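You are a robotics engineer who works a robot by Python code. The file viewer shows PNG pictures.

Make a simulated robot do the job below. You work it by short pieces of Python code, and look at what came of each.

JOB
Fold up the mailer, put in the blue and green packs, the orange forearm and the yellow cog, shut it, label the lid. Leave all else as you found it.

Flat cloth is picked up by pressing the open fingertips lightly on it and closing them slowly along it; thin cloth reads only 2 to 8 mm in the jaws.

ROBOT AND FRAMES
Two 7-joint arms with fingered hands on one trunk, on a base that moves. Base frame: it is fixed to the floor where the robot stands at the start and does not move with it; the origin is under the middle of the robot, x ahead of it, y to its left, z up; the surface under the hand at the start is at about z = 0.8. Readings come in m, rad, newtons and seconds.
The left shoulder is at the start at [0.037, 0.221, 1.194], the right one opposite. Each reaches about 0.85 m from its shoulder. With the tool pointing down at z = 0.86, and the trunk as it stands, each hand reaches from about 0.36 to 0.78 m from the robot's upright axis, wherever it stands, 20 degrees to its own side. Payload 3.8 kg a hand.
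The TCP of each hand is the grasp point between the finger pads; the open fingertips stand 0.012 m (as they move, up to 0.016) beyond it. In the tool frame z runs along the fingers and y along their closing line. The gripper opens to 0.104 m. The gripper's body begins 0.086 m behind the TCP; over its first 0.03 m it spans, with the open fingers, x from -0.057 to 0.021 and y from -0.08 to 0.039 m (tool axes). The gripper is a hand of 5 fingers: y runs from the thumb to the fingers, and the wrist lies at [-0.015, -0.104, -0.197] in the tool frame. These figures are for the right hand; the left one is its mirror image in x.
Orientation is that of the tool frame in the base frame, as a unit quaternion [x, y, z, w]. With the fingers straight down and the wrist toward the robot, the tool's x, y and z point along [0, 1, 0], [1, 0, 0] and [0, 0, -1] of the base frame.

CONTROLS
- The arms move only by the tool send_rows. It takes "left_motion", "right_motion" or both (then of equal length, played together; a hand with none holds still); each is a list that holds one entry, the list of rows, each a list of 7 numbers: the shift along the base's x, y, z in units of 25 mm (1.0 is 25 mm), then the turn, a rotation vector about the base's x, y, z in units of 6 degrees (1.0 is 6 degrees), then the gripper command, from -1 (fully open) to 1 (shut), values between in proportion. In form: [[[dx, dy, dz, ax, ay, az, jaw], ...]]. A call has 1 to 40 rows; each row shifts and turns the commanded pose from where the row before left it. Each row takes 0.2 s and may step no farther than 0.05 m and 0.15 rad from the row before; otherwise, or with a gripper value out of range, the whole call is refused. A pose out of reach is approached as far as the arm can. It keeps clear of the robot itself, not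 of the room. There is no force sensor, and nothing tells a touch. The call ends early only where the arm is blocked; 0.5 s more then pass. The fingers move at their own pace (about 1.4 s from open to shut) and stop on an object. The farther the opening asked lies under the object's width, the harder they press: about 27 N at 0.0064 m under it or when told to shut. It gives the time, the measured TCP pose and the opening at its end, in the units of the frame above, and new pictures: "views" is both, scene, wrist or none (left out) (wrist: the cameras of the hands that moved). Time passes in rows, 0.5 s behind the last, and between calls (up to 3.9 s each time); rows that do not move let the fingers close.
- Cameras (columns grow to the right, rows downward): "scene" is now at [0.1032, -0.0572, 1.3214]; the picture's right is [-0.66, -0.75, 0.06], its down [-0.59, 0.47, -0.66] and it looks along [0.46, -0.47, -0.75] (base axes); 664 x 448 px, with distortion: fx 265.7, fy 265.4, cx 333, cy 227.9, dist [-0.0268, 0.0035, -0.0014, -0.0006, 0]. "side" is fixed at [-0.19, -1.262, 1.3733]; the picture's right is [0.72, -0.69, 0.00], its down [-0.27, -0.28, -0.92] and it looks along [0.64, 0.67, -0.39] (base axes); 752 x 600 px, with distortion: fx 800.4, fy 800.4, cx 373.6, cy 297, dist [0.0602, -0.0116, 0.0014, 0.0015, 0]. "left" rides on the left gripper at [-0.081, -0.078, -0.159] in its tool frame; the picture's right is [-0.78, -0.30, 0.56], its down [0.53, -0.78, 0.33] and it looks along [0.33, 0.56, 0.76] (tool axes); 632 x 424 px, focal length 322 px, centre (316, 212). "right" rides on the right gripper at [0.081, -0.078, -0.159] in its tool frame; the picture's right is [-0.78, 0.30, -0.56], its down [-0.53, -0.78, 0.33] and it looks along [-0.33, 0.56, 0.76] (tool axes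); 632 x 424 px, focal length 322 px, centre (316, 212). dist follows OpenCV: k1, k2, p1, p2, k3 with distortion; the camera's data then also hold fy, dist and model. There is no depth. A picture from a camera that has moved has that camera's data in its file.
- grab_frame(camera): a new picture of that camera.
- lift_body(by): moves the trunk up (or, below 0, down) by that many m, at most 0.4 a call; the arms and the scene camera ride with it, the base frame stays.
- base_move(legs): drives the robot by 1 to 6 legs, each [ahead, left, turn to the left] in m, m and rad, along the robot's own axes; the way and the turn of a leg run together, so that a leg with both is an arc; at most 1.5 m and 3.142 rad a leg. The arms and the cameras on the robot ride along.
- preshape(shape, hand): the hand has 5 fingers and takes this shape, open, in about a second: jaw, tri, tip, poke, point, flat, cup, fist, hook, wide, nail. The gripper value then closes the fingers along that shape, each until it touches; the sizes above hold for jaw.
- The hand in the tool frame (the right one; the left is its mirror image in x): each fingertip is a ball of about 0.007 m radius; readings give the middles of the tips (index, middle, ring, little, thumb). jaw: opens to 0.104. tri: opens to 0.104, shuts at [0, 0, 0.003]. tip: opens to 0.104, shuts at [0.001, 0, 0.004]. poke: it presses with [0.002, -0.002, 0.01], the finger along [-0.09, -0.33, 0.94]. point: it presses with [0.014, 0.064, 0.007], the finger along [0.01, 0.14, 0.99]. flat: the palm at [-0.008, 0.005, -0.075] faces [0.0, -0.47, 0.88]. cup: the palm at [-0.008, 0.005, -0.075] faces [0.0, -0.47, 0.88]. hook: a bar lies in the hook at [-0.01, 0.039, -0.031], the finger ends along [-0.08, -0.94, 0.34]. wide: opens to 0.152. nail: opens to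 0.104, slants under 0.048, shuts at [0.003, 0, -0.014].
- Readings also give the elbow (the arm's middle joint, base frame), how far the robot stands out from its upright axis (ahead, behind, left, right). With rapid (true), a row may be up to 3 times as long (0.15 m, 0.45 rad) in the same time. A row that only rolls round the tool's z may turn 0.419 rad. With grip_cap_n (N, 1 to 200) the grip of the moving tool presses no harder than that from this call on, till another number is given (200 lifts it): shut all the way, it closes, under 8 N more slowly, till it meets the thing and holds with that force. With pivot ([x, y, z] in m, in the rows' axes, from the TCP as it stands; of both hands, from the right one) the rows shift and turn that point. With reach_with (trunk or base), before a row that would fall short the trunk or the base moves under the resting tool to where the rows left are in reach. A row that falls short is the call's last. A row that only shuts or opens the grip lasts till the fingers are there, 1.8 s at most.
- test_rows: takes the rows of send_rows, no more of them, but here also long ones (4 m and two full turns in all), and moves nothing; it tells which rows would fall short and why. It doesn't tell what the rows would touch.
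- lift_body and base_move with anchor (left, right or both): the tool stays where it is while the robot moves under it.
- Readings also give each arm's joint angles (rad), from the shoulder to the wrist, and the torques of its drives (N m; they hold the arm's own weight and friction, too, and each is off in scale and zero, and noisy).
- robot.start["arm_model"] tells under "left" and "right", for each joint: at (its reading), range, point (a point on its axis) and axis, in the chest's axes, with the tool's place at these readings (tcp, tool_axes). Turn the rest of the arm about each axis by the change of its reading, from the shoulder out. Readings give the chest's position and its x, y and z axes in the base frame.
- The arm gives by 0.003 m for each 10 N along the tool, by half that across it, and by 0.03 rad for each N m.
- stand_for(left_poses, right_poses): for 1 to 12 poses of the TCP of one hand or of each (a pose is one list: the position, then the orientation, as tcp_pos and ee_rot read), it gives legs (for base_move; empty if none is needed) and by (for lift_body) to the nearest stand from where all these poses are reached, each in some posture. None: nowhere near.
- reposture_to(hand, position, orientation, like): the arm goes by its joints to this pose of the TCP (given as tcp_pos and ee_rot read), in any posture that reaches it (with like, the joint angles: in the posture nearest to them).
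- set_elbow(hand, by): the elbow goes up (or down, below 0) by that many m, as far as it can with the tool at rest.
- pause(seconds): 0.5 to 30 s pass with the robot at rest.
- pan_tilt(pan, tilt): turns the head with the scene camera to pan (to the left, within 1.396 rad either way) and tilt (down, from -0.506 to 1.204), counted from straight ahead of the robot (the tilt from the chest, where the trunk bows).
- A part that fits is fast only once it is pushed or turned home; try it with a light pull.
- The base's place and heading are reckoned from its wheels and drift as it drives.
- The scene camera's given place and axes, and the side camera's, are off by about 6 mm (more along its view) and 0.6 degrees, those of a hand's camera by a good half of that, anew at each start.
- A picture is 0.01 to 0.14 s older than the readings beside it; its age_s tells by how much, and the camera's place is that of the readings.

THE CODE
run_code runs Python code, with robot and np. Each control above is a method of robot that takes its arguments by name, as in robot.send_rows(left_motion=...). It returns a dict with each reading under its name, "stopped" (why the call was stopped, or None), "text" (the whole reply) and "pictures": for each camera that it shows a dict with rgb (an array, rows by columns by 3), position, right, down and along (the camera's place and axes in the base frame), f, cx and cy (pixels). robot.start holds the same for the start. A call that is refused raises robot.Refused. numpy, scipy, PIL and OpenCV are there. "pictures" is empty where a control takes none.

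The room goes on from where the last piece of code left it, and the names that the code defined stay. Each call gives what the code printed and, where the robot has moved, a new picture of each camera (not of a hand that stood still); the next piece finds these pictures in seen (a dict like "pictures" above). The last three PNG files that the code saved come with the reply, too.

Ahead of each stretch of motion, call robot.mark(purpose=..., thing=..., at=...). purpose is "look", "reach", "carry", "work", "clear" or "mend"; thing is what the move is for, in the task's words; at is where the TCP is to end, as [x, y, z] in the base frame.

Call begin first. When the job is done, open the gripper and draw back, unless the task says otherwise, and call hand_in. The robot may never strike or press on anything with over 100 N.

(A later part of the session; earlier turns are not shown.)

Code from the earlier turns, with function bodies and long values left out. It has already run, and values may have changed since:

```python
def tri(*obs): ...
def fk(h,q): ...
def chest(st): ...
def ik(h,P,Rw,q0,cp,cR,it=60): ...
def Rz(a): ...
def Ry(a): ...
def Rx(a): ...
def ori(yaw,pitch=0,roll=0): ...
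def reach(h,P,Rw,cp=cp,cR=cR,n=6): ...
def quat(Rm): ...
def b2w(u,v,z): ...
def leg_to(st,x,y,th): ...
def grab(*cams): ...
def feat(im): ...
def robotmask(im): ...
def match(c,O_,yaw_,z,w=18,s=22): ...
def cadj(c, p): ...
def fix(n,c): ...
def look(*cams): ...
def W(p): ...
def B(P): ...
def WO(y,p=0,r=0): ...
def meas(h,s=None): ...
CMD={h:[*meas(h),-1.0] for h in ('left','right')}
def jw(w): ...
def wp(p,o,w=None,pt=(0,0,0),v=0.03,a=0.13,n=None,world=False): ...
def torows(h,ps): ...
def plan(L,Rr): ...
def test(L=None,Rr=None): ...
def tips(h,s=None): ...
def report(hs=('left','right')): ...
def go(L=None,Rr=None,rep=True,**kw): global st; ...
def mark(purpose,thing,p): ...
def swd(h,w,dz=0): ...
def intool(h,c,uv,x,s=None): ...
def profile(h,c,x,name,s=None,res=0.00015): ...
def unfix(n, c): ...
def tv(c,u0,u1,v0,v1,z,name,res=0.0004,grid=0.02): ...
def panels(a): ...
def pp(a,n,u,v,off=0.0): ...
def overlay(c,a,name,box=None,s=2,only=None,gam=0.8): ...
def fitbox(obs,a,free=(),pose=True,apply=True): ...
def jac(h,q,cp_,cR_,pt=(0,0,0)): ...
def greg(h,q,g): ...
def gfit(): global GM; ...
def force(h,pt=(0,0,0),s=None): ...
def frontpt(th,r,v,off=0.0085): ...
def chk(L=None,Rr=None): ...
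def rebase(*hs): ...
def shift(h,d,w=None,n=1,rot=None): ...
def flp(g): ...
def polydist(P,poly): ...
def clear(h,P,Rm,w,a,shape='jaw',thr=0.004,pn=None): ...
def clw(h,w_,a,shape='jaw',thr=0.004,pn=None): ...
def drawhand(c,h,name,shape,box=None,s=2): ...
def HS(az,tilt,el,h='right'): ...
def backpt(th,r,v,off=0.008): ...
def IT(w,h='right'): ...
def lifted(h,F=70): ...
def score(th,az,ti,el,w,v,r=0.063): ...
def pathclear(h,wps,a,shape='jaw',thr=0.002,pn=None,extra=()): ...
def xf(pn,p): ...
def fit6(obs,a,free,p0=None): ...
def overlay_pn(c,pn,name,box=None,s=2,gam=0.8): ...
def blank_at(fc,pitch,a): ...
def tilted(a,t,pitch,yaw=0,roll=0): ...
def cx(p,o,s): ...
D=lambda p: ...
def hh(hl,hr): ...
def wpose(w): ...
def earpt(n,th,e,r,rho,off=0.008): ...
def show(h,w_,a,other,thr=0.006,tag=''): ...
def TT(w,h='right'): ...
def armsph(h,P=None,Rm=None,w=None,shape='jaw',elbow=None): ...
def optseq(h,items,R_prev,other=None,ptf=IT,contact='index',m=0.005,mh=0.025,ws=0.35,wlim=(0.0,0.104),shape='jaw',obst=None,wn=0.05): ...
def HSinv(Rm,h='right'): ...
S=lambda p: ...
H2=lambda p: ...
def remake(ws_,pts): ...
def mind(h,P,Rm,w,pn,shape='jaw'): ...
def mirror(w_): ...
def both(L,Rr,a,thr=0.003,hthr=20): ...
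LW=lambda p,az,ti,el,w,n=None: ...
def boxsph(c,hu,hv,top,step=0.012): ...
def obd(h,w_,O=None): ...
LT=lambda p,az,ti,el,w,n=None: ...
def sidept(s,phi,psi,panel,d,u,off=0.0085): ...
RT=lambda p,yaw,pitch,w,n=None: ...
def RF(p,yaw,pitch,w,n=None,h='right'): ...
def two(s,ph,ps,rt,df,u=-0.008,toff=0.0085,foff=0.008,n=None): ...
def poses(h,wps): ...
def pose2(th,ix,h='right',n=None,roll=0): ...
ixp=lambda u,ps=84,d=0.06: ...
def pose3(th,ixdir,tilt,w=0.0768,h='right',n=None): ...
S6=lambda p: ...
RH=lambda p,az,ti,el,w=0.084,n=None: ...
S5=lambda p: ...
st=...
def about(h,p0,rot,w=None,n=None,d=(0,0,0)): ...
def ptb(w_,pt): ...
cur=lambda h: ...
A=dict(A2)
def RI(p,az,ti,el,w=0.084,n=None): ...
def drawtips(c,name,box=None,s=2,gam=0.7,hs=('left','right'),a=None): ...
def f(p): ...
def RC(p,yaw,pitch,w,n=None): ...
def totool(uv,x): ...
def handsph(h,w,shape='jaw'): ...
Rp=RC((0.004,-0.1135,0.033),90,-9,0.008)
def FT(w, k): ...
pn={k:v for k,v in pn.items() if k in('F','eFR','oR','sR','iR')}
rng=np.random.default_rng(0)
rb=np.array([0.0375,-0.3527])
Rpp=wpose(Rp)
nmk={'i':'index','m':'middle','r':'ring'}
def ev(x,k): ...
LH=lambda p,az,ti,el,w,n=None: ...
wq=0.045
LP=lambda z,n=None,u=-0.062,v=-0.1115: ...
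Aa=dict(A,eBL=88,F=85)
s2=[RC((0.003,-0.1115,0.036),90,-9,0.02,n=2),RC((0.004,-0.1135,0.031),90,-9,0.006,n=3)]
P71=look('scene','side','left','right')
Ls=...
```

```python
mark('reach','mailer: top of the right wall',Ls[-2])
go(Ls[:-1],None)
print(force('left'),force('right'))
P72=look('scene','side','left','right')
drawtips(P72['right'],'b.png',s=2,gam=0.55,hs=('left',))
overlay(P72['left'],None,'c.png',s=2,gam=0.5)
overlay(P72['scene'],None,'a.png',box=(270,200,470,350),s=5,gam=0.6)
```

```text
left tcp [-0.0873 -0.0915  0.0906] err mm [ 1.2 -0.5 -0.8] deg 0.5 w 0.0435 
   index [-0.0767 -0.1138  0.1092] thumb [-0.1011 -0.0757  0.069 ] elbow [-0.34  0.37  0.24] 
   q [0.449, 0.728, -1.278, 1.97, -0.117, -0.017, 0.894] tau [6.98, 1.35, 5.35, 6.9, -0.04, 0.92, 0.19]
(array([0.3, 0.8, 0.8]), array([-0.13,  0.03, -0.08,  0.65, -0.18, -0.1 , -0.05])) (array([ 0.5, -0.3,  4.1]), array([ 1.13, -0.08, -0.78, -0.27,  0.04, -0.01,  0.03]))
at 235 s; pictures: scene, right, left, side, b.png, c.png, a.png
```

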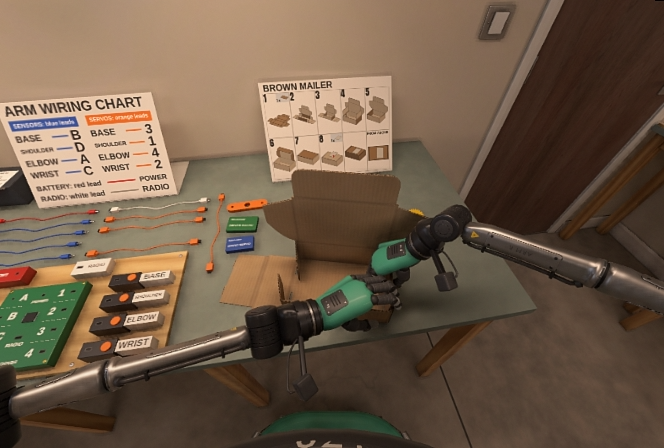

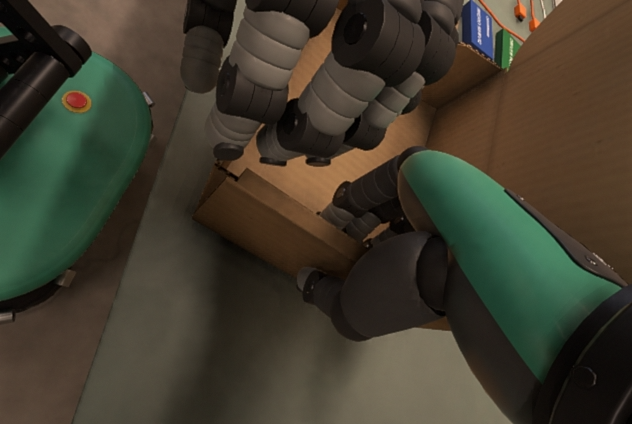

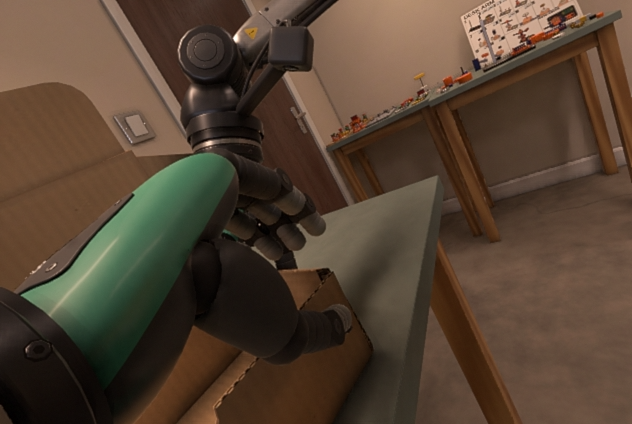

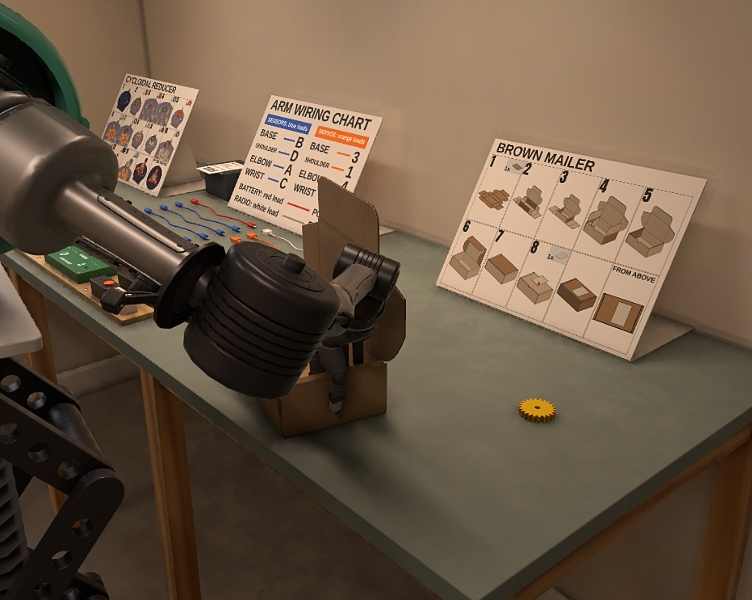

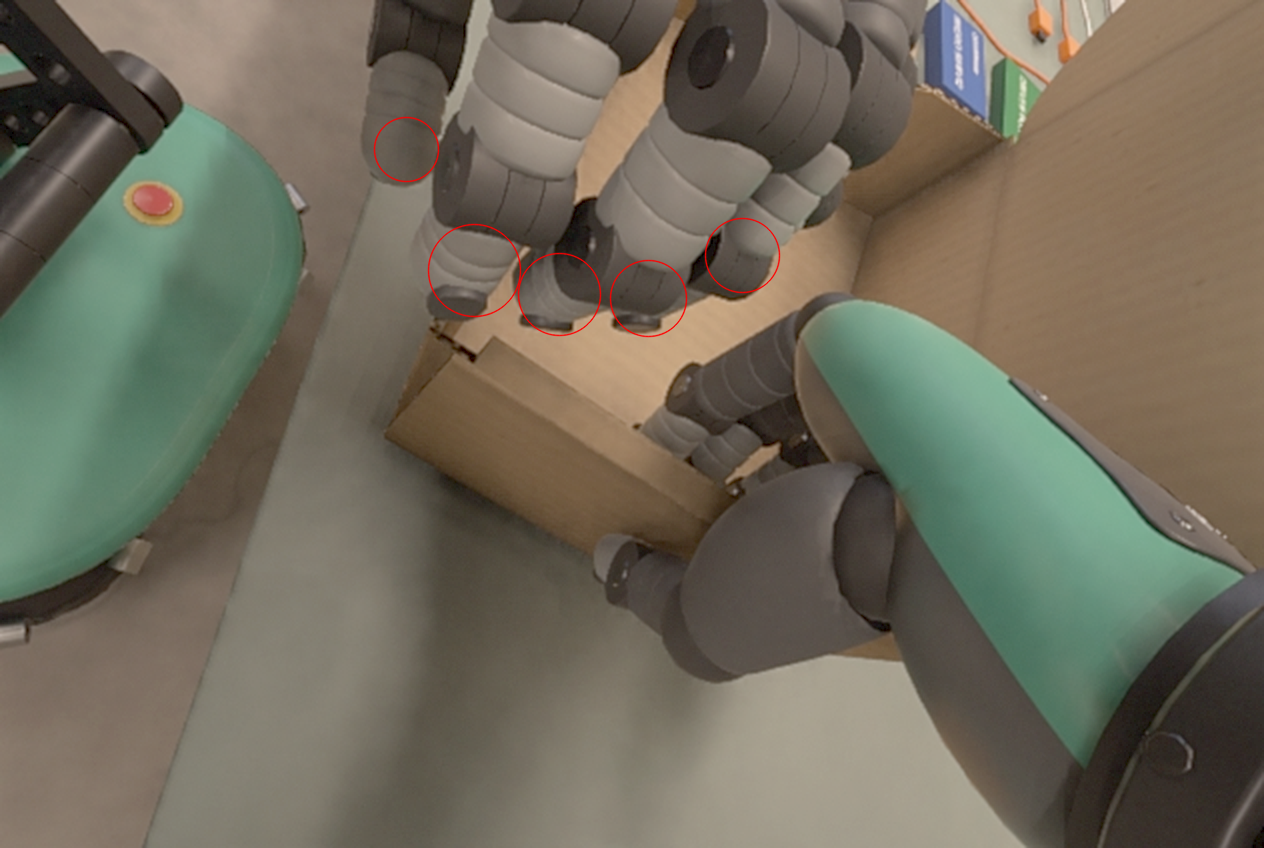

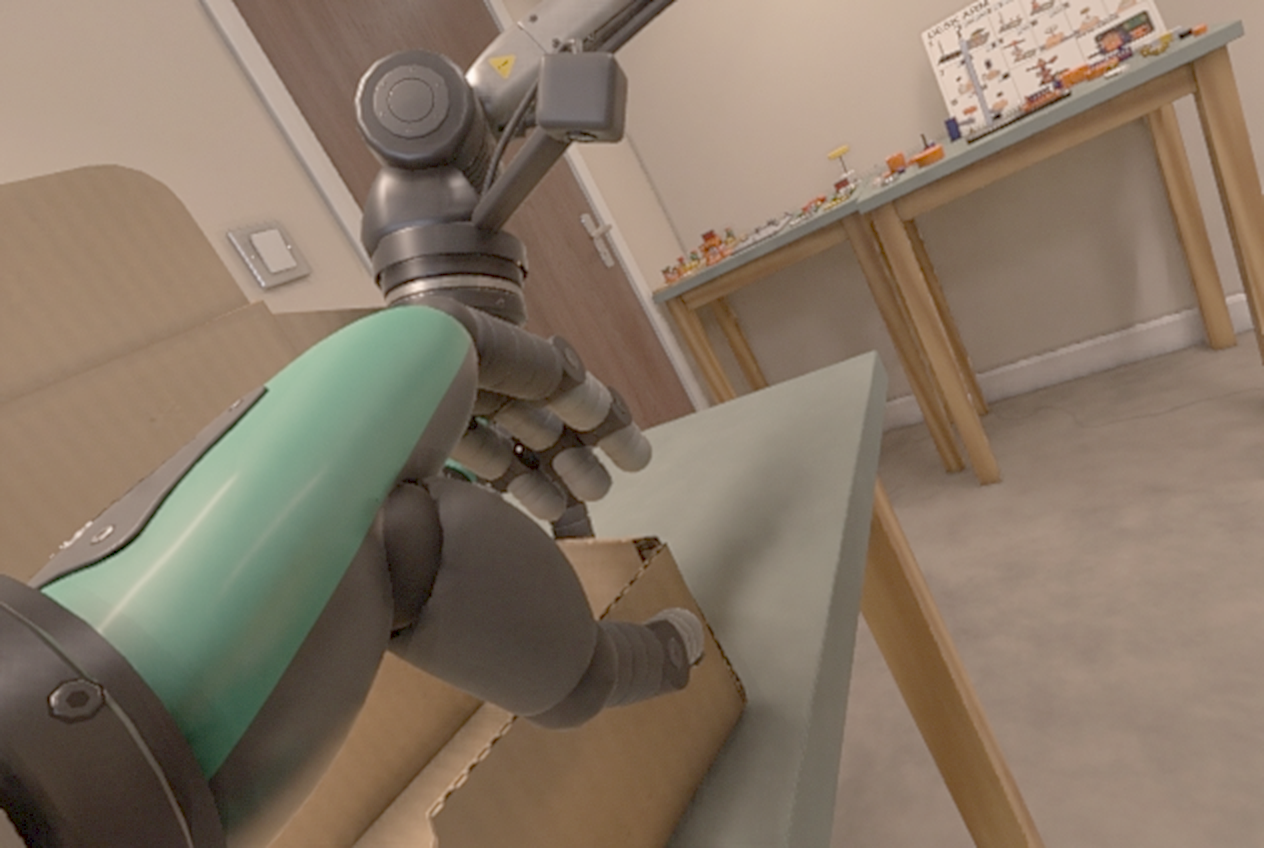

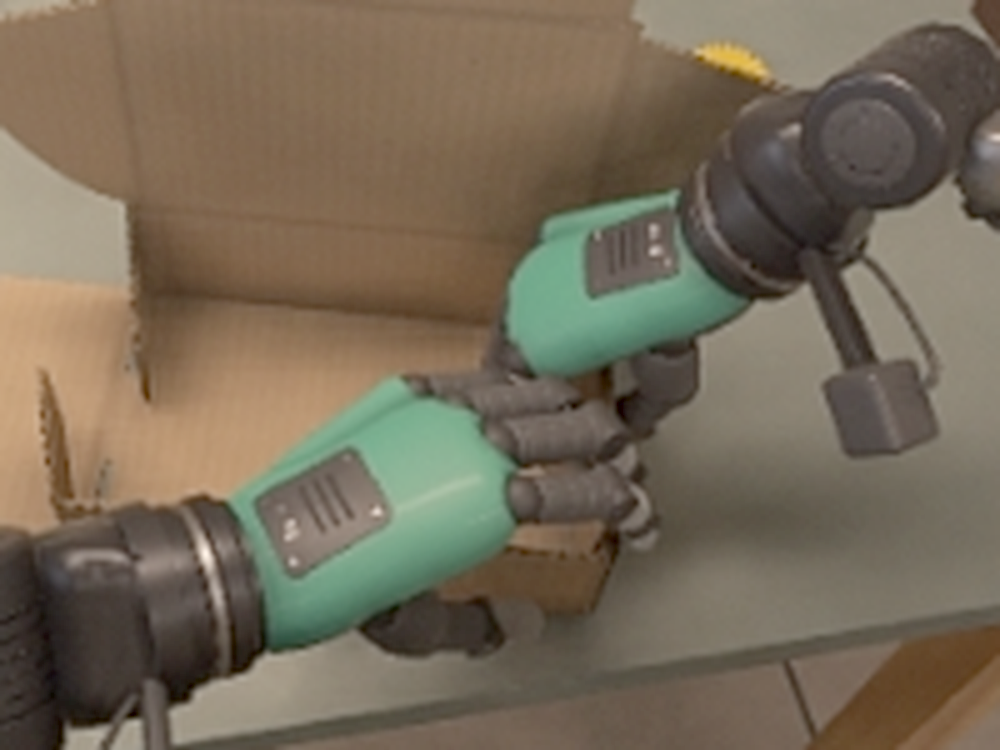

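```python
cr,cl,cs=P72['right'],P72['left'],P72['scene']
obs=[(cr,H2((455,356)),'oR',-.074,-.191),(cr,H2((386,435)),'base',-.074,-.1175),(cr,H2((433,327)),'F',-.149,-.113),(cr,H2((874,217)),'base',.073,.112),(cr,H2((1010,142)),'B',.149,.109),
(cl,H2((666,543)),'F',-.149,-.113),(cl,H2((746,703)),'base',-.074,-.1165),(cl,H2((262,301)),'lid',.293,-.105),
(cs,S5((597,612)),'base',-.074,-.1165),(cs,S5((127,203)),'B',.149,.113),(cs,S5((108,460)),'base',-.024,.109),(cs,S5((636,22)),'lid',.293,-.105)]
fitbox(obs,A,free=('F','B','lid'))
print(B(tri((cr,H2((494,336))),(cl,H2((634,541))))) if False else '')
report(); print(tips('left'))
overlay(cs,dict(A,eBL=88),'a.png',box=(230,150,470,350),s=4.5,gam=0.6)
overlay(cl,None,'b.png',box=(270,230,390,360),s=8,gam=0.5)
drawtips(cr,'c.png',box=(180,100,380,260),s=6,gam=0.55,hs=('left',),a=A)
```

```text
shift [0.0039 0.0037] turn 0.2 {'F': np.float64(84.8), 'B': np.float64(92.6), 'lid': np.float64(-3.6)} res [1.5 1.6 1.  2.1 3.1 1.3 1.2 1.3 2.9 1.7 0.8 1.2]
left tcp [-0.0915 -0.0949  0.0906] err mm [ 1.2 -0.5 -0.8] deg 0.5 w 0.0435 
   index [-0.081  -0.1173  0.1092] thumb [-0.1053 -0.079   0.069 ] elbow [-0.34  0.37  0.24] 
   q [0.449, 0.728, -1.278, 1.97, -0.117, -0.017, 0.894] tau [6.98, 1.35, 5.35, 6.9, -0.04, 0.92, 0.19]
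right tcp [ 0.0008 -0.116   0.0311] err mm [1.1 1.2 0.1] deg 0.1 w 0.013 
   index [-0.0073 -0.1057  0.0259] thumb [ 0.     -0.123   0.0326] elbow [-0.18 -0.43  0.32] 
   q [0.885, 0.876, -1.283, 1.749, -1.747, 0.981, 2.417] tau [11.04, 3.8, 4.11, 1.18, 0.3, -0.16, 0.06]
[[-0.081  -0.1173  0.1092]
 [-0.0676 -0.1089  0.1046]
 [-0.0533 -0.0981  0.1048]
 [-0.0433 -0.0837  0.1135]
 [-0.1053 -0.079   0.069 ]]
at 235 s; pictures: a.png, b.png, c.png
```

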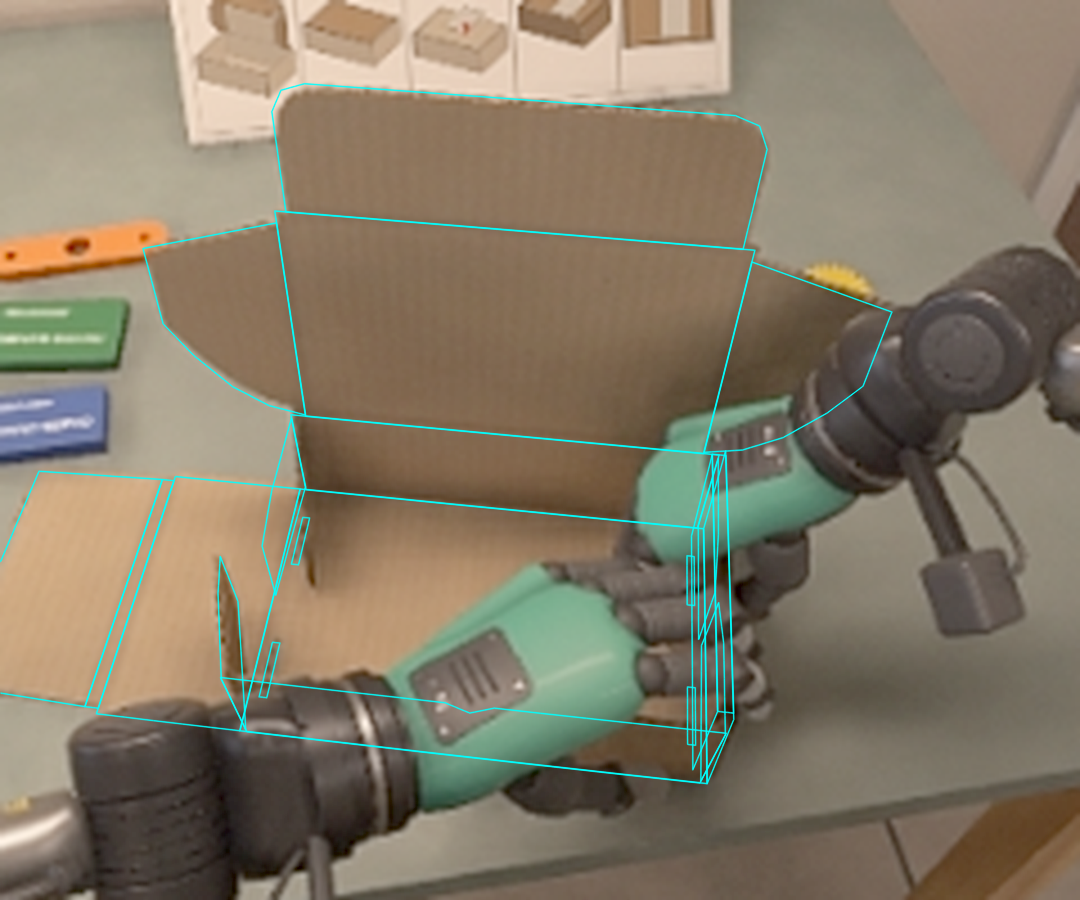

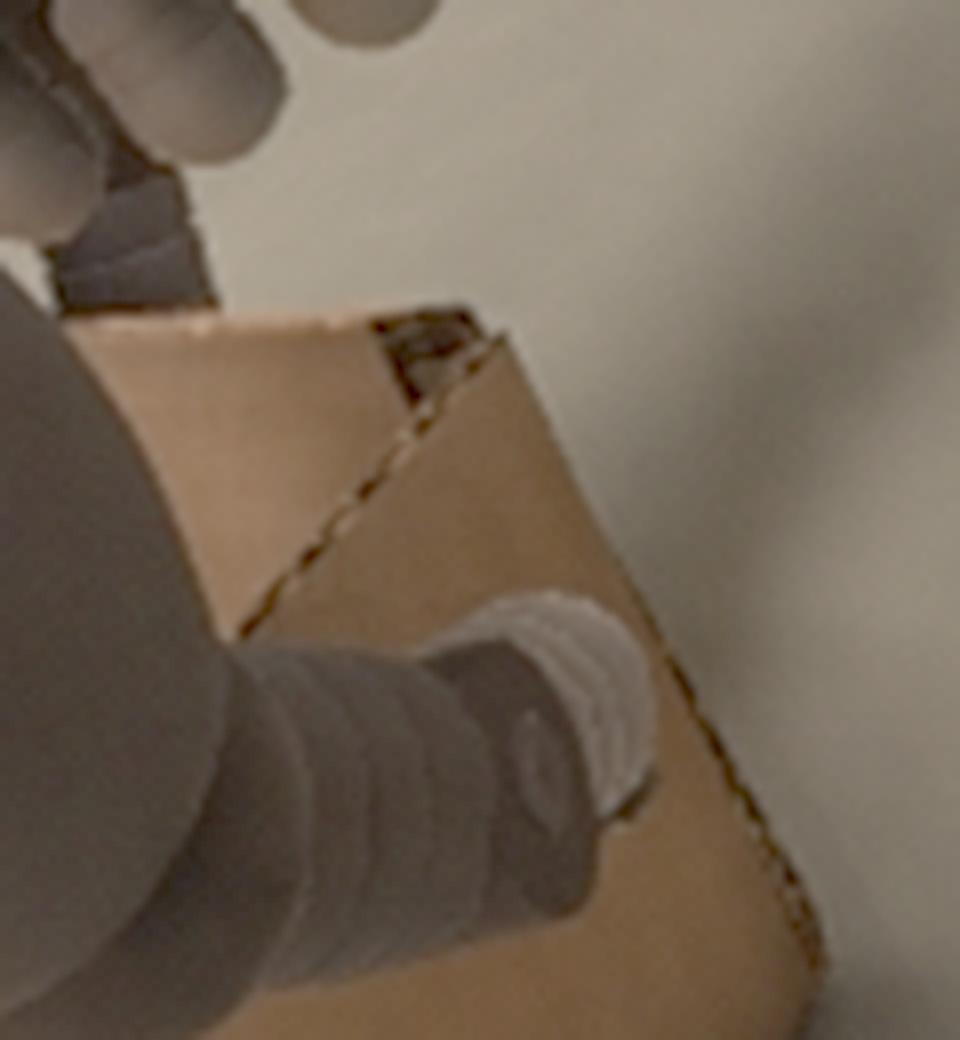

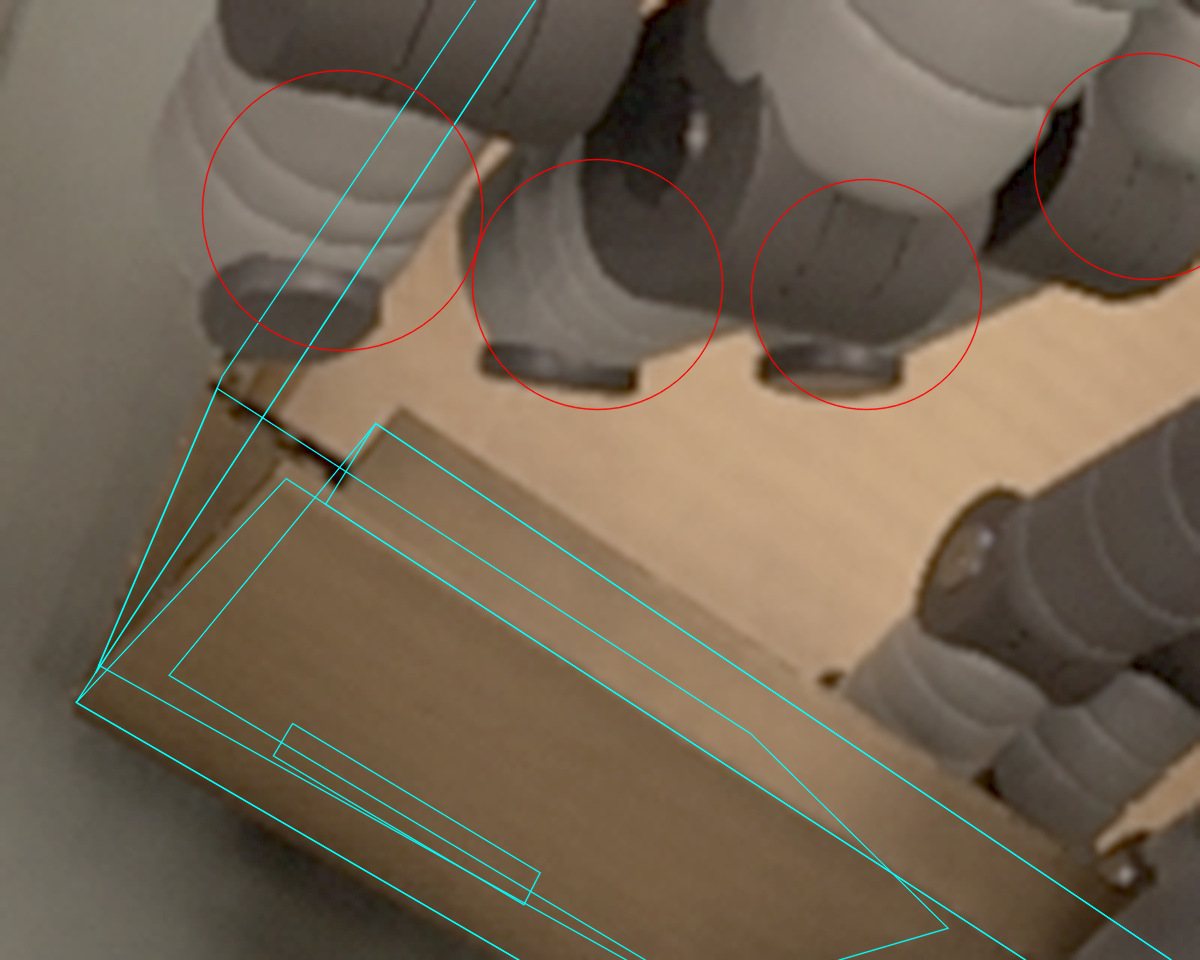

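```python
for a_,b_ in [((400,409),(370,316)),((338,488),(468,305)),((215,385),(505,336))]:
    P,e=tri((cr,cx(a_,(180,100),6)),(cl,cx(b_,(270,230),8))); print(B(P),e)
print(B(CMD['right'][0]), HSinv(CMD['right'][1],'right'))
for z,u,v in [(0.092,-0.058,-0.1115),(0.082,-0.058,-0.1115)]:
    show('left',LP(z,u=u,v=v),dict(A,eBL=105),cur('right'),thr=0.008)
```

```text
[-0.0707 -0.1103  0.0808] [0.1, 0.1]
[-0.0722 -0.1169  0.0766] [4.5, 2.5]
[-0.0809 -0.1138  0.0757] [0.0, 0.0]
[-0.0003 -0.1172  0.031 ] [270.  81. -90.]
 [-0.058 -0.112  0.092] 0.41 (6, 'little', 'palm0') {}
 [-0.058 -0.112  0.082] 0.417 (6, 'little', 'palm0') {'F:index_tip': 6, 'eFR:ring_tip': 7, 'eFR:middle_tip': 0, 'eFR:index_tip': 5, 'oR:middle_tip': 0, 'oR:index_tip': 3, 'sR:ring_tip': 3, 'sR:middle_tip': -2, 'sR:index_tip': 3, 'iR:ring_tip': 3, 'iR:middle_tip': -1, 'iR:index_tip': 6}
at 235 s; pictures: none, as the robot has not moved
```

```python
s3=[LP(0.093,u=-0.061,v=-0.1103,n=2),LP(0.079,u=-0.061,v=-0.1098,n=4)]
mark('work','mailer: press the top of the right wall down',s3[-1])
go(s3+[1],None)
print(force('left'),force('right')); print(tips('left'))
P73=look('scene','side','left','right')
cr,cl=P73['right'],P73['left']
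overlay(cl,None,'b.png',box=(270,200,390,330),s=8,gam=0.5)
drawtips(cr,'c.png',box=(180,100,380,260),s=6,gam=0.55,hs=('left',))
print(st['text'][-200:])
```

```text
left tcp [-0.0857 -0.0954  0.0689] err mm [-0.2  0.3  4.5] deg 0.4 w 0.046 
   index [-0.0753 -0.1176  0.0878] thumb [-0.0992 -0.0799  0.047 ] elbow [-0.35  0.36  0.23] 
   q [0.387, 0.682, -1.232, 1.88, -0.14, 0.054, 0.86] tau [4.0, 2.75, 2.34, 2.28, -0.09, -0.81, 0.13]
(array([-1.8,  4.9, 12.4]), array([-0.05,  0.04,  0.03,  0.43,  0.01, -0.13,  0.11])) (array([ 2.6, -1.5,  3.4]), array([ 0.93,  0.04, -0.61, -0.58,  0.12, -0.03,  0.02]))
[[-0.0753 -0.1176  0.0878]
 [-0.0602 -0.1099  0.0859]
 [-0.0475 -0.0983  0.0836]
 [-0.0378 -0.0838  0.0923]
 [-0.0992 -0.0799  0.047 ]]
ds out: [0.472, 0.371, 0.455, 0.501]
chest position: [0.0217, -0.349, 1.259]
chest axes: [[0.9778, -0.2051, -0.0433], [0.2053, 0.9787, -0.0006], [0.0425, -0.0083, 0.9991]]
head pan, tilt: [0.0, 0.799]
at 237 s; pictures: scene, left, side, b.png, c.png
```

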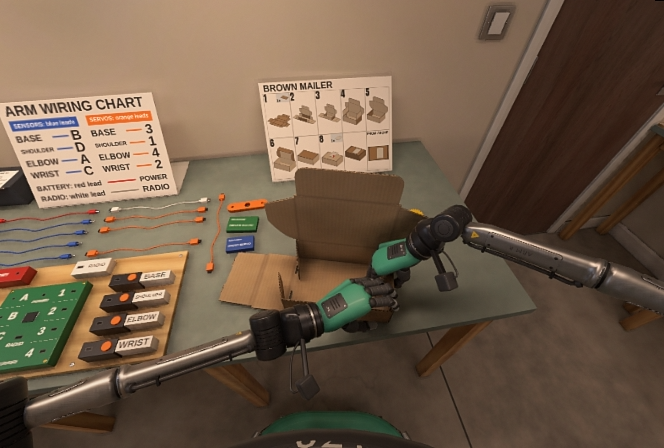

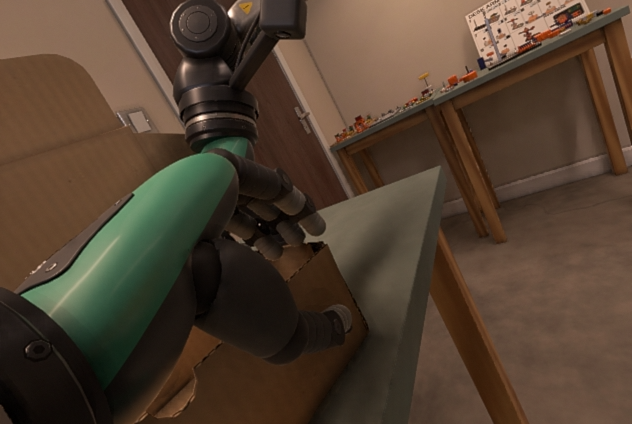

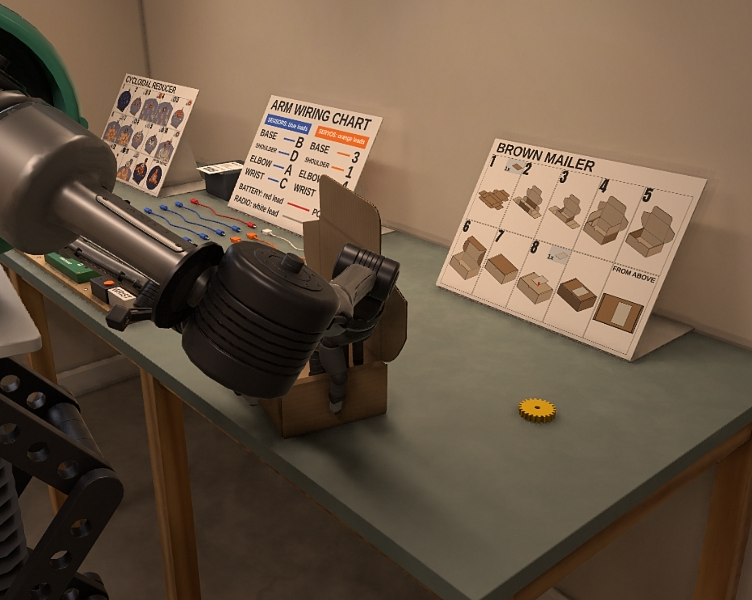

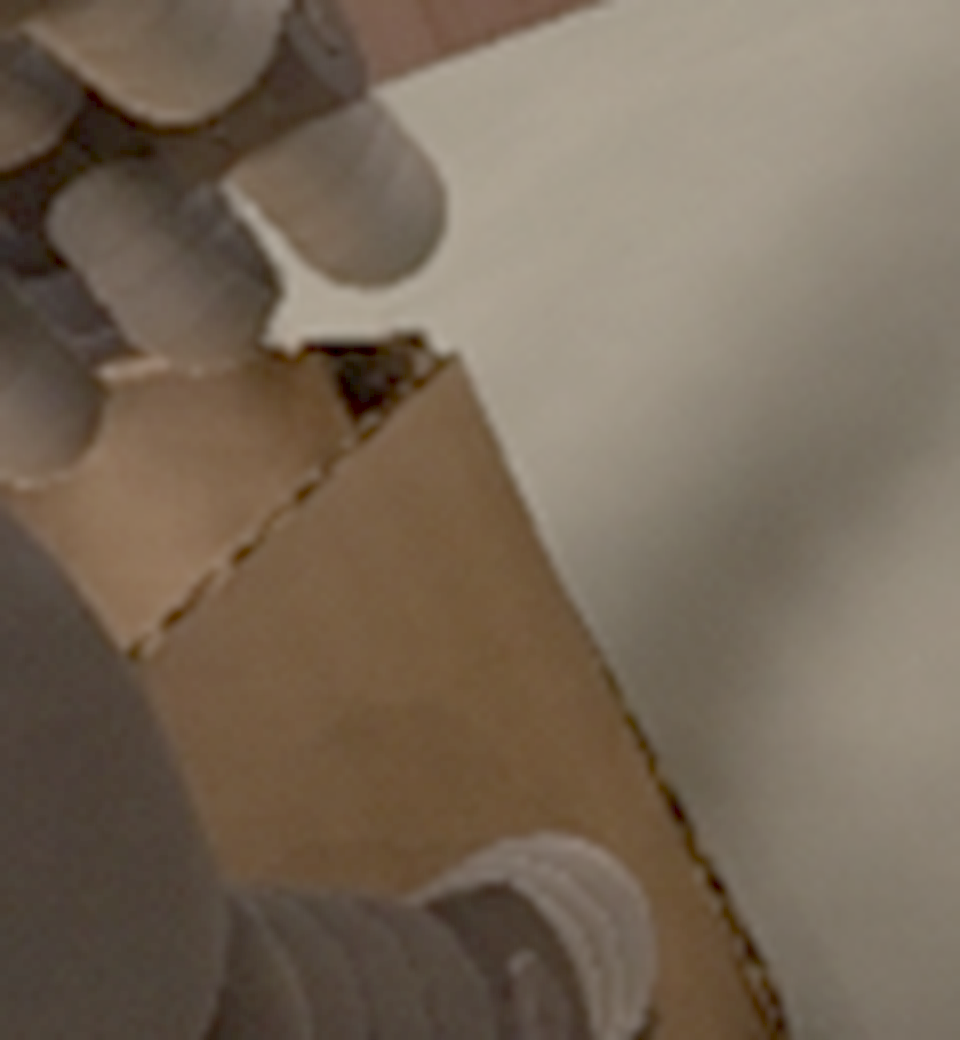

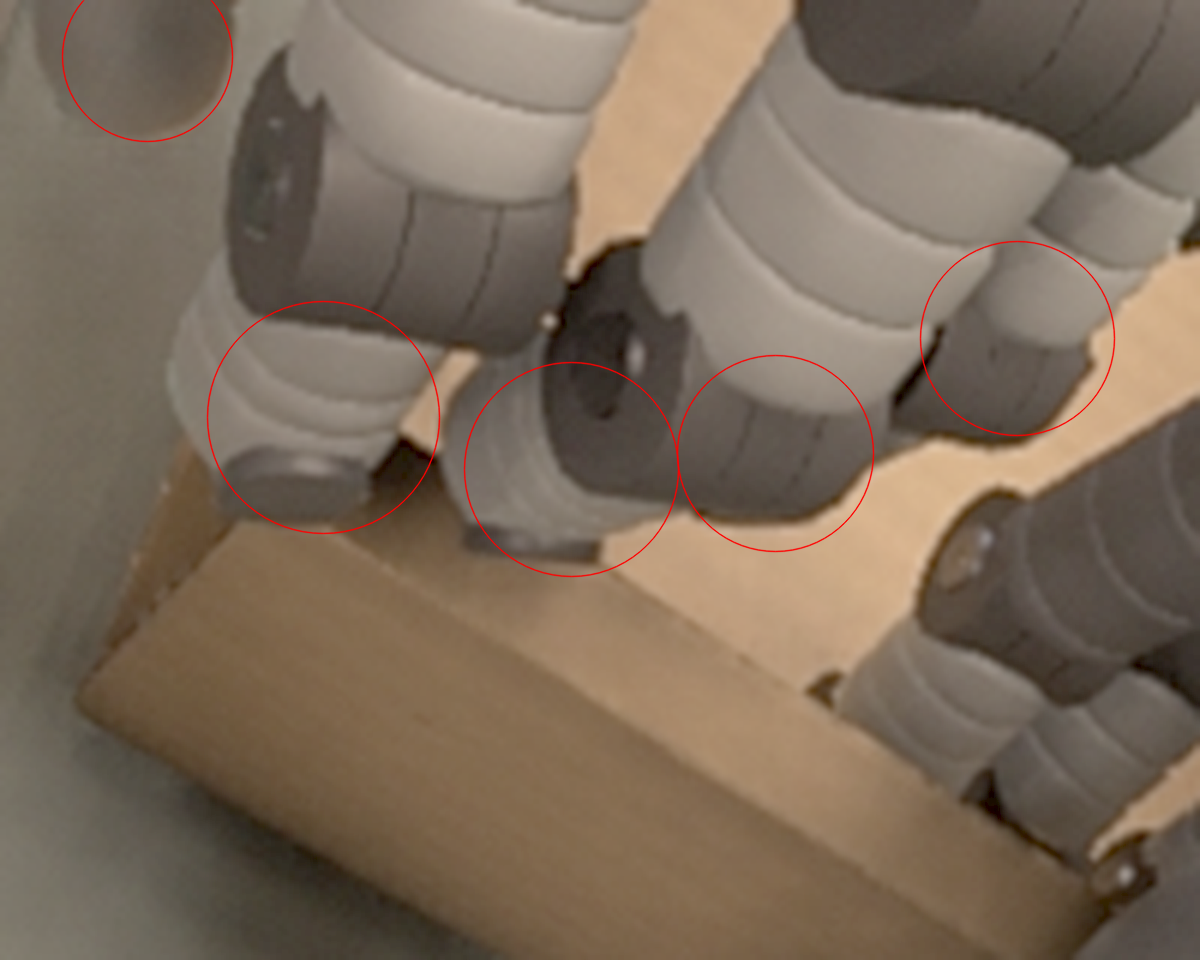

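```python
s3=[LP(0.074,u=-0.061,v=-0.1105,n=3)]
mark('work','mailer: press the top of the right wall down',s3[-1])
go(s3+[1],None)
print(force('left'),force('right')); print(tips('left')); print(tips('right'))
P74=look('scene','side','left','right')
cr,cl=P74['right'],P74['left']
overlay(cl,None,'b.png',box=(270,200,390,330),s=8,gam=0.5)
drawtips(cr,'c.png',box=(180,100,380,260),s=6,gam=0.55,hs=('left',))
overlay(P74['side'],None,'a.png',box=(240,340,400,450),s=7,gam=0.5)
print([k for k in st.keys()][-8:])
```

```text
left tcp [-0.0854 -0.0972  0.0693] err mm [ 0.1 -0.8  9.9] deg 1.6 w 0.0464 
   index [-0.0754 -0.1192  0.0886] thumb [-0.0985 -0.0819  0.047 ] elbow [-0.35  0.36  0.22] 
   q [0.368, 0.672, -1.216, 1.869, -0.148, 0.073, 0.845] tau [1.49, 3.91, -0.15, -1.1, -0.12, -1.94, 0.13]
(array([-2.1,  7.5, 20.4]), array([-0.01, -0.02,  0.1 ,  0.08,  0.19, -0.13,  0.23])) (array([ 2.8, -2. ,  3. ]), array([ 1.14, -0.13, -0.74, -0.48,  0.09, -0.  , -0.01]))
[[-0.0754 -0.1192  0.0886]
 [-0.0603 -0.1116  0.0869]
 [-0.0475 -0.1001  0.0847]
 [-0.0379 -0.0855  0.0934]
 [-0.0985 -0.0819  0.047 ]]
[[-0.0073 -0.1065  0.0259]
 [ 0.0113 -0.105   0.0271]
 [ 0.0293 -0.1045  0.0304]
 [ 0.044  -0.1039  0.0404]
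 [-0.0005 -0.1235  0.0312]]
["left joints allow a turn about the tool's z of", 'trunk travel left (down, up)', 'robot x, y, heading', 'stands out', 'chest position', 'chest axes', 'head pan, tilt', 'pictures']
at 238 s; pictures: scene, side, b.png, c.png, a.png
```

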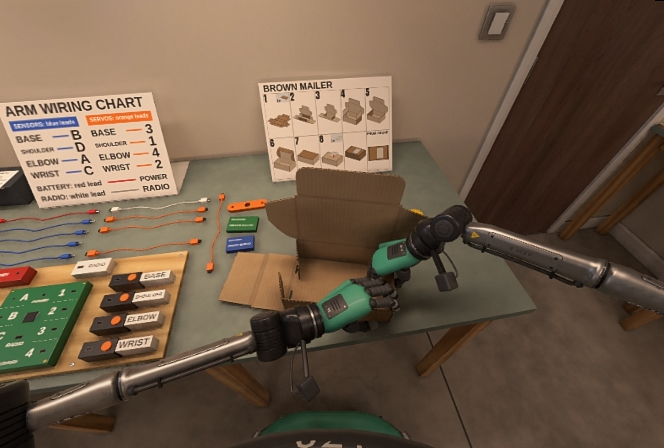

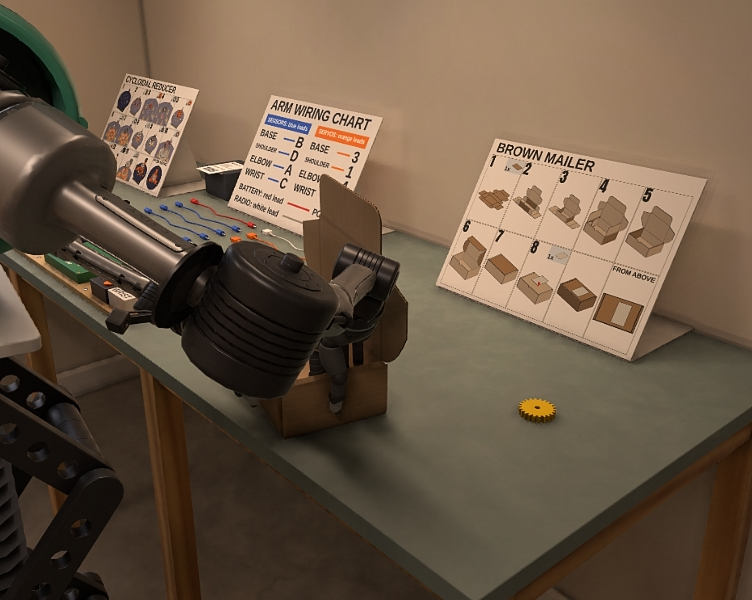

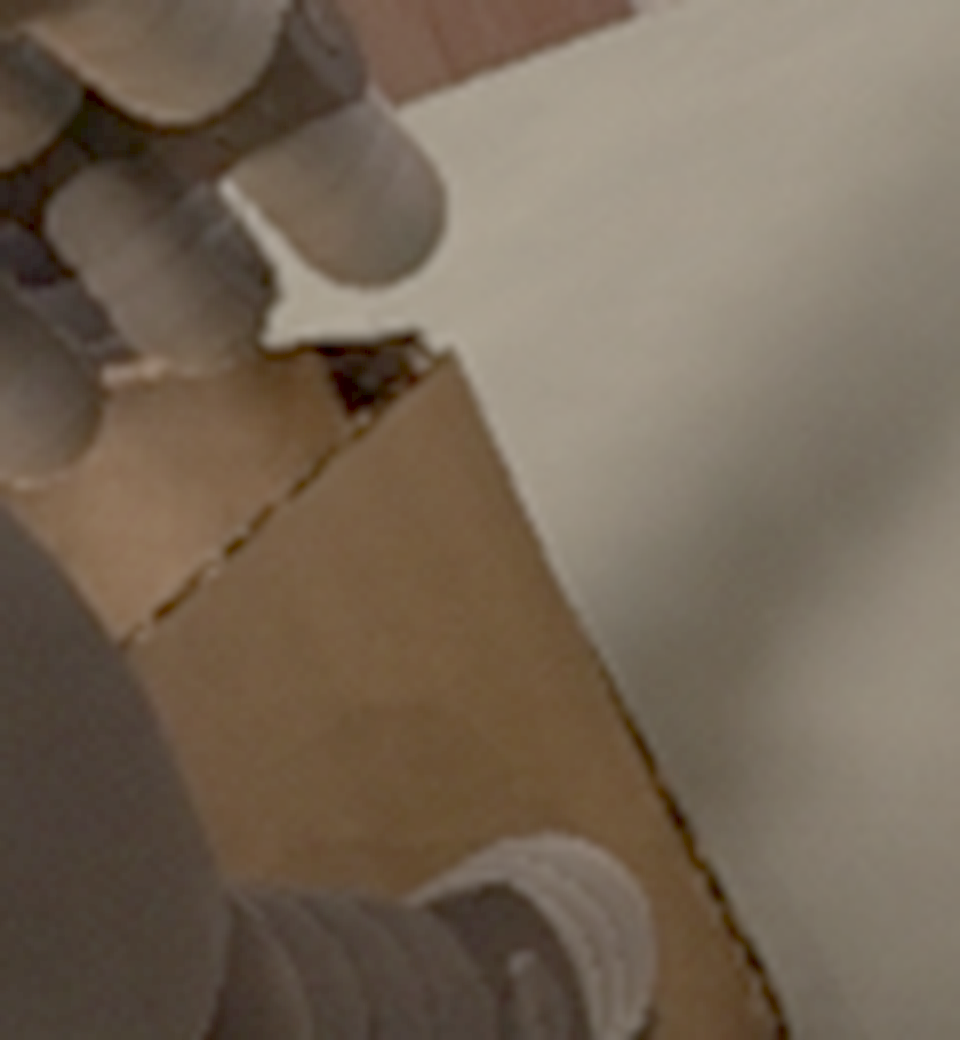

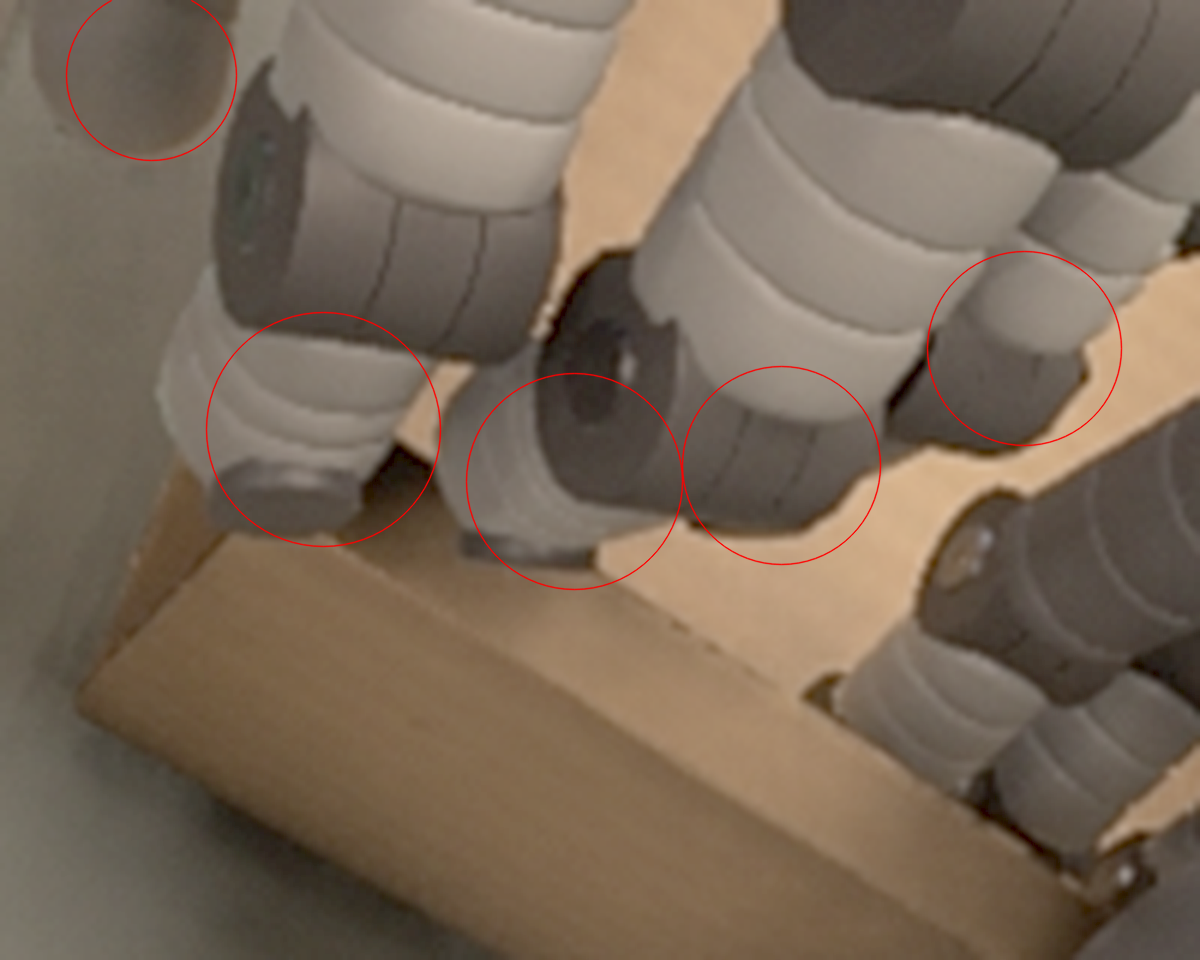

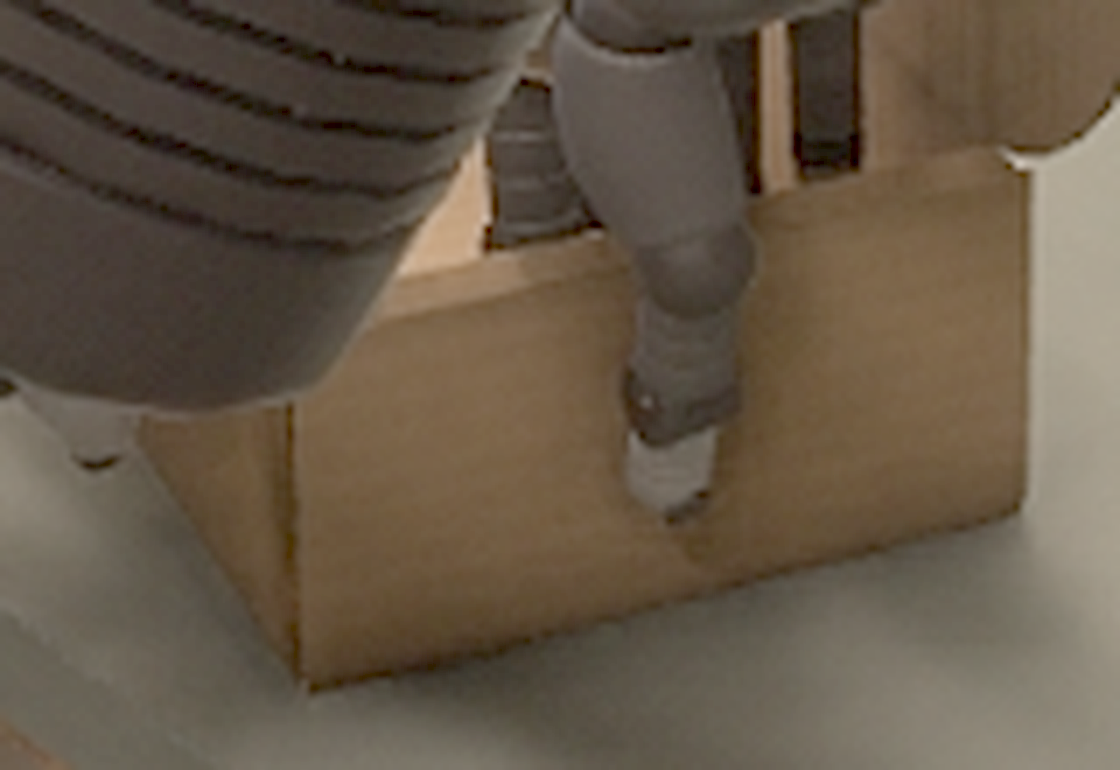

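```python
Ls=[LP(0.076,u=-0.061,v=-0.108,n=2),3,LP(0.097,u=-0.064,v=-0.104,n=3),1]
Rs=[2,RC((0.0,-0.1115,0.033),90,-8,0.024,n=2)]
mark('work','mailer: check that the right tabs hold',Ls[2])
go(Ls,Rs)
print(force('left'),force('right')); print(tips('right'))
P75=look('scene','side','left','right')
cr,cl=P75['right'],P75['left']
overlay(cl,None,'b.png',box=(270,200,390,330),s=8,gam=0.5)
overlay(cr,None,'c.png',box=(180,100,380,260),s=6,gam=0.55)
overlay(P75['scene'],None,'a.png',box=(270,200,470,350),s=5,gam=0.6)
```

```text
left tcp [-0.0883 -0.0877  0.0812] err mm [ 0.2  2.2 -1.2] deg 0.4 w 0.0441 
   index [-0.0778 -0.11    0.0998] thumb [-0.1021 -0.0719  0.0596] elbow [-0.34  0.37  0.24] 
   q [0.421, 0.73, -1.253, 1.943, -0.119, 0.014, 0.874] tau [6.89, 0.67, 4.73, 6.1, 0.13, 1.01, 0.17]
right tcp [ 0.0009 -0.1111  0.0329] err mm [ 0.9  0.4 -0.1] deg 0.3 w 0.0187 
   index [-0.0054 -0.0948  0.0262] thumb [ 0.0014 -0.1237  0.0326] elbow [-0.18 -0.43  0.32] 
   q [0.881, 0.871, -1.276, 1.745, -1.731, 0.974, 2.4] tau [12.83, 4.25, 5.23, 1.62, 0.4, -0.37, 0.07]
(array([-0.5,  3.7,  2.5]), array([ 0.2 ,  0.05, -0.14, -0.03, -0.02,  0.04, -0.07])) (array([-0. ,  0.2,  0.5]), array([ 1.32,  0.27, -1.03, -0.24,  0.07, -0.06,  0.04]))
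[[-0.0054 -0.0948  0.0262]
 [ 0.0113 -0.0938  0.0278]
 [ 0.0284 -0.0949  0.0298]
 [ 0.0442 -0.0931  0.0431]
 [ 0.0014 -0.1237  0.0326]]
at 241 s; pictures: scene, right, left, side, b.png, c.png, a.png
```

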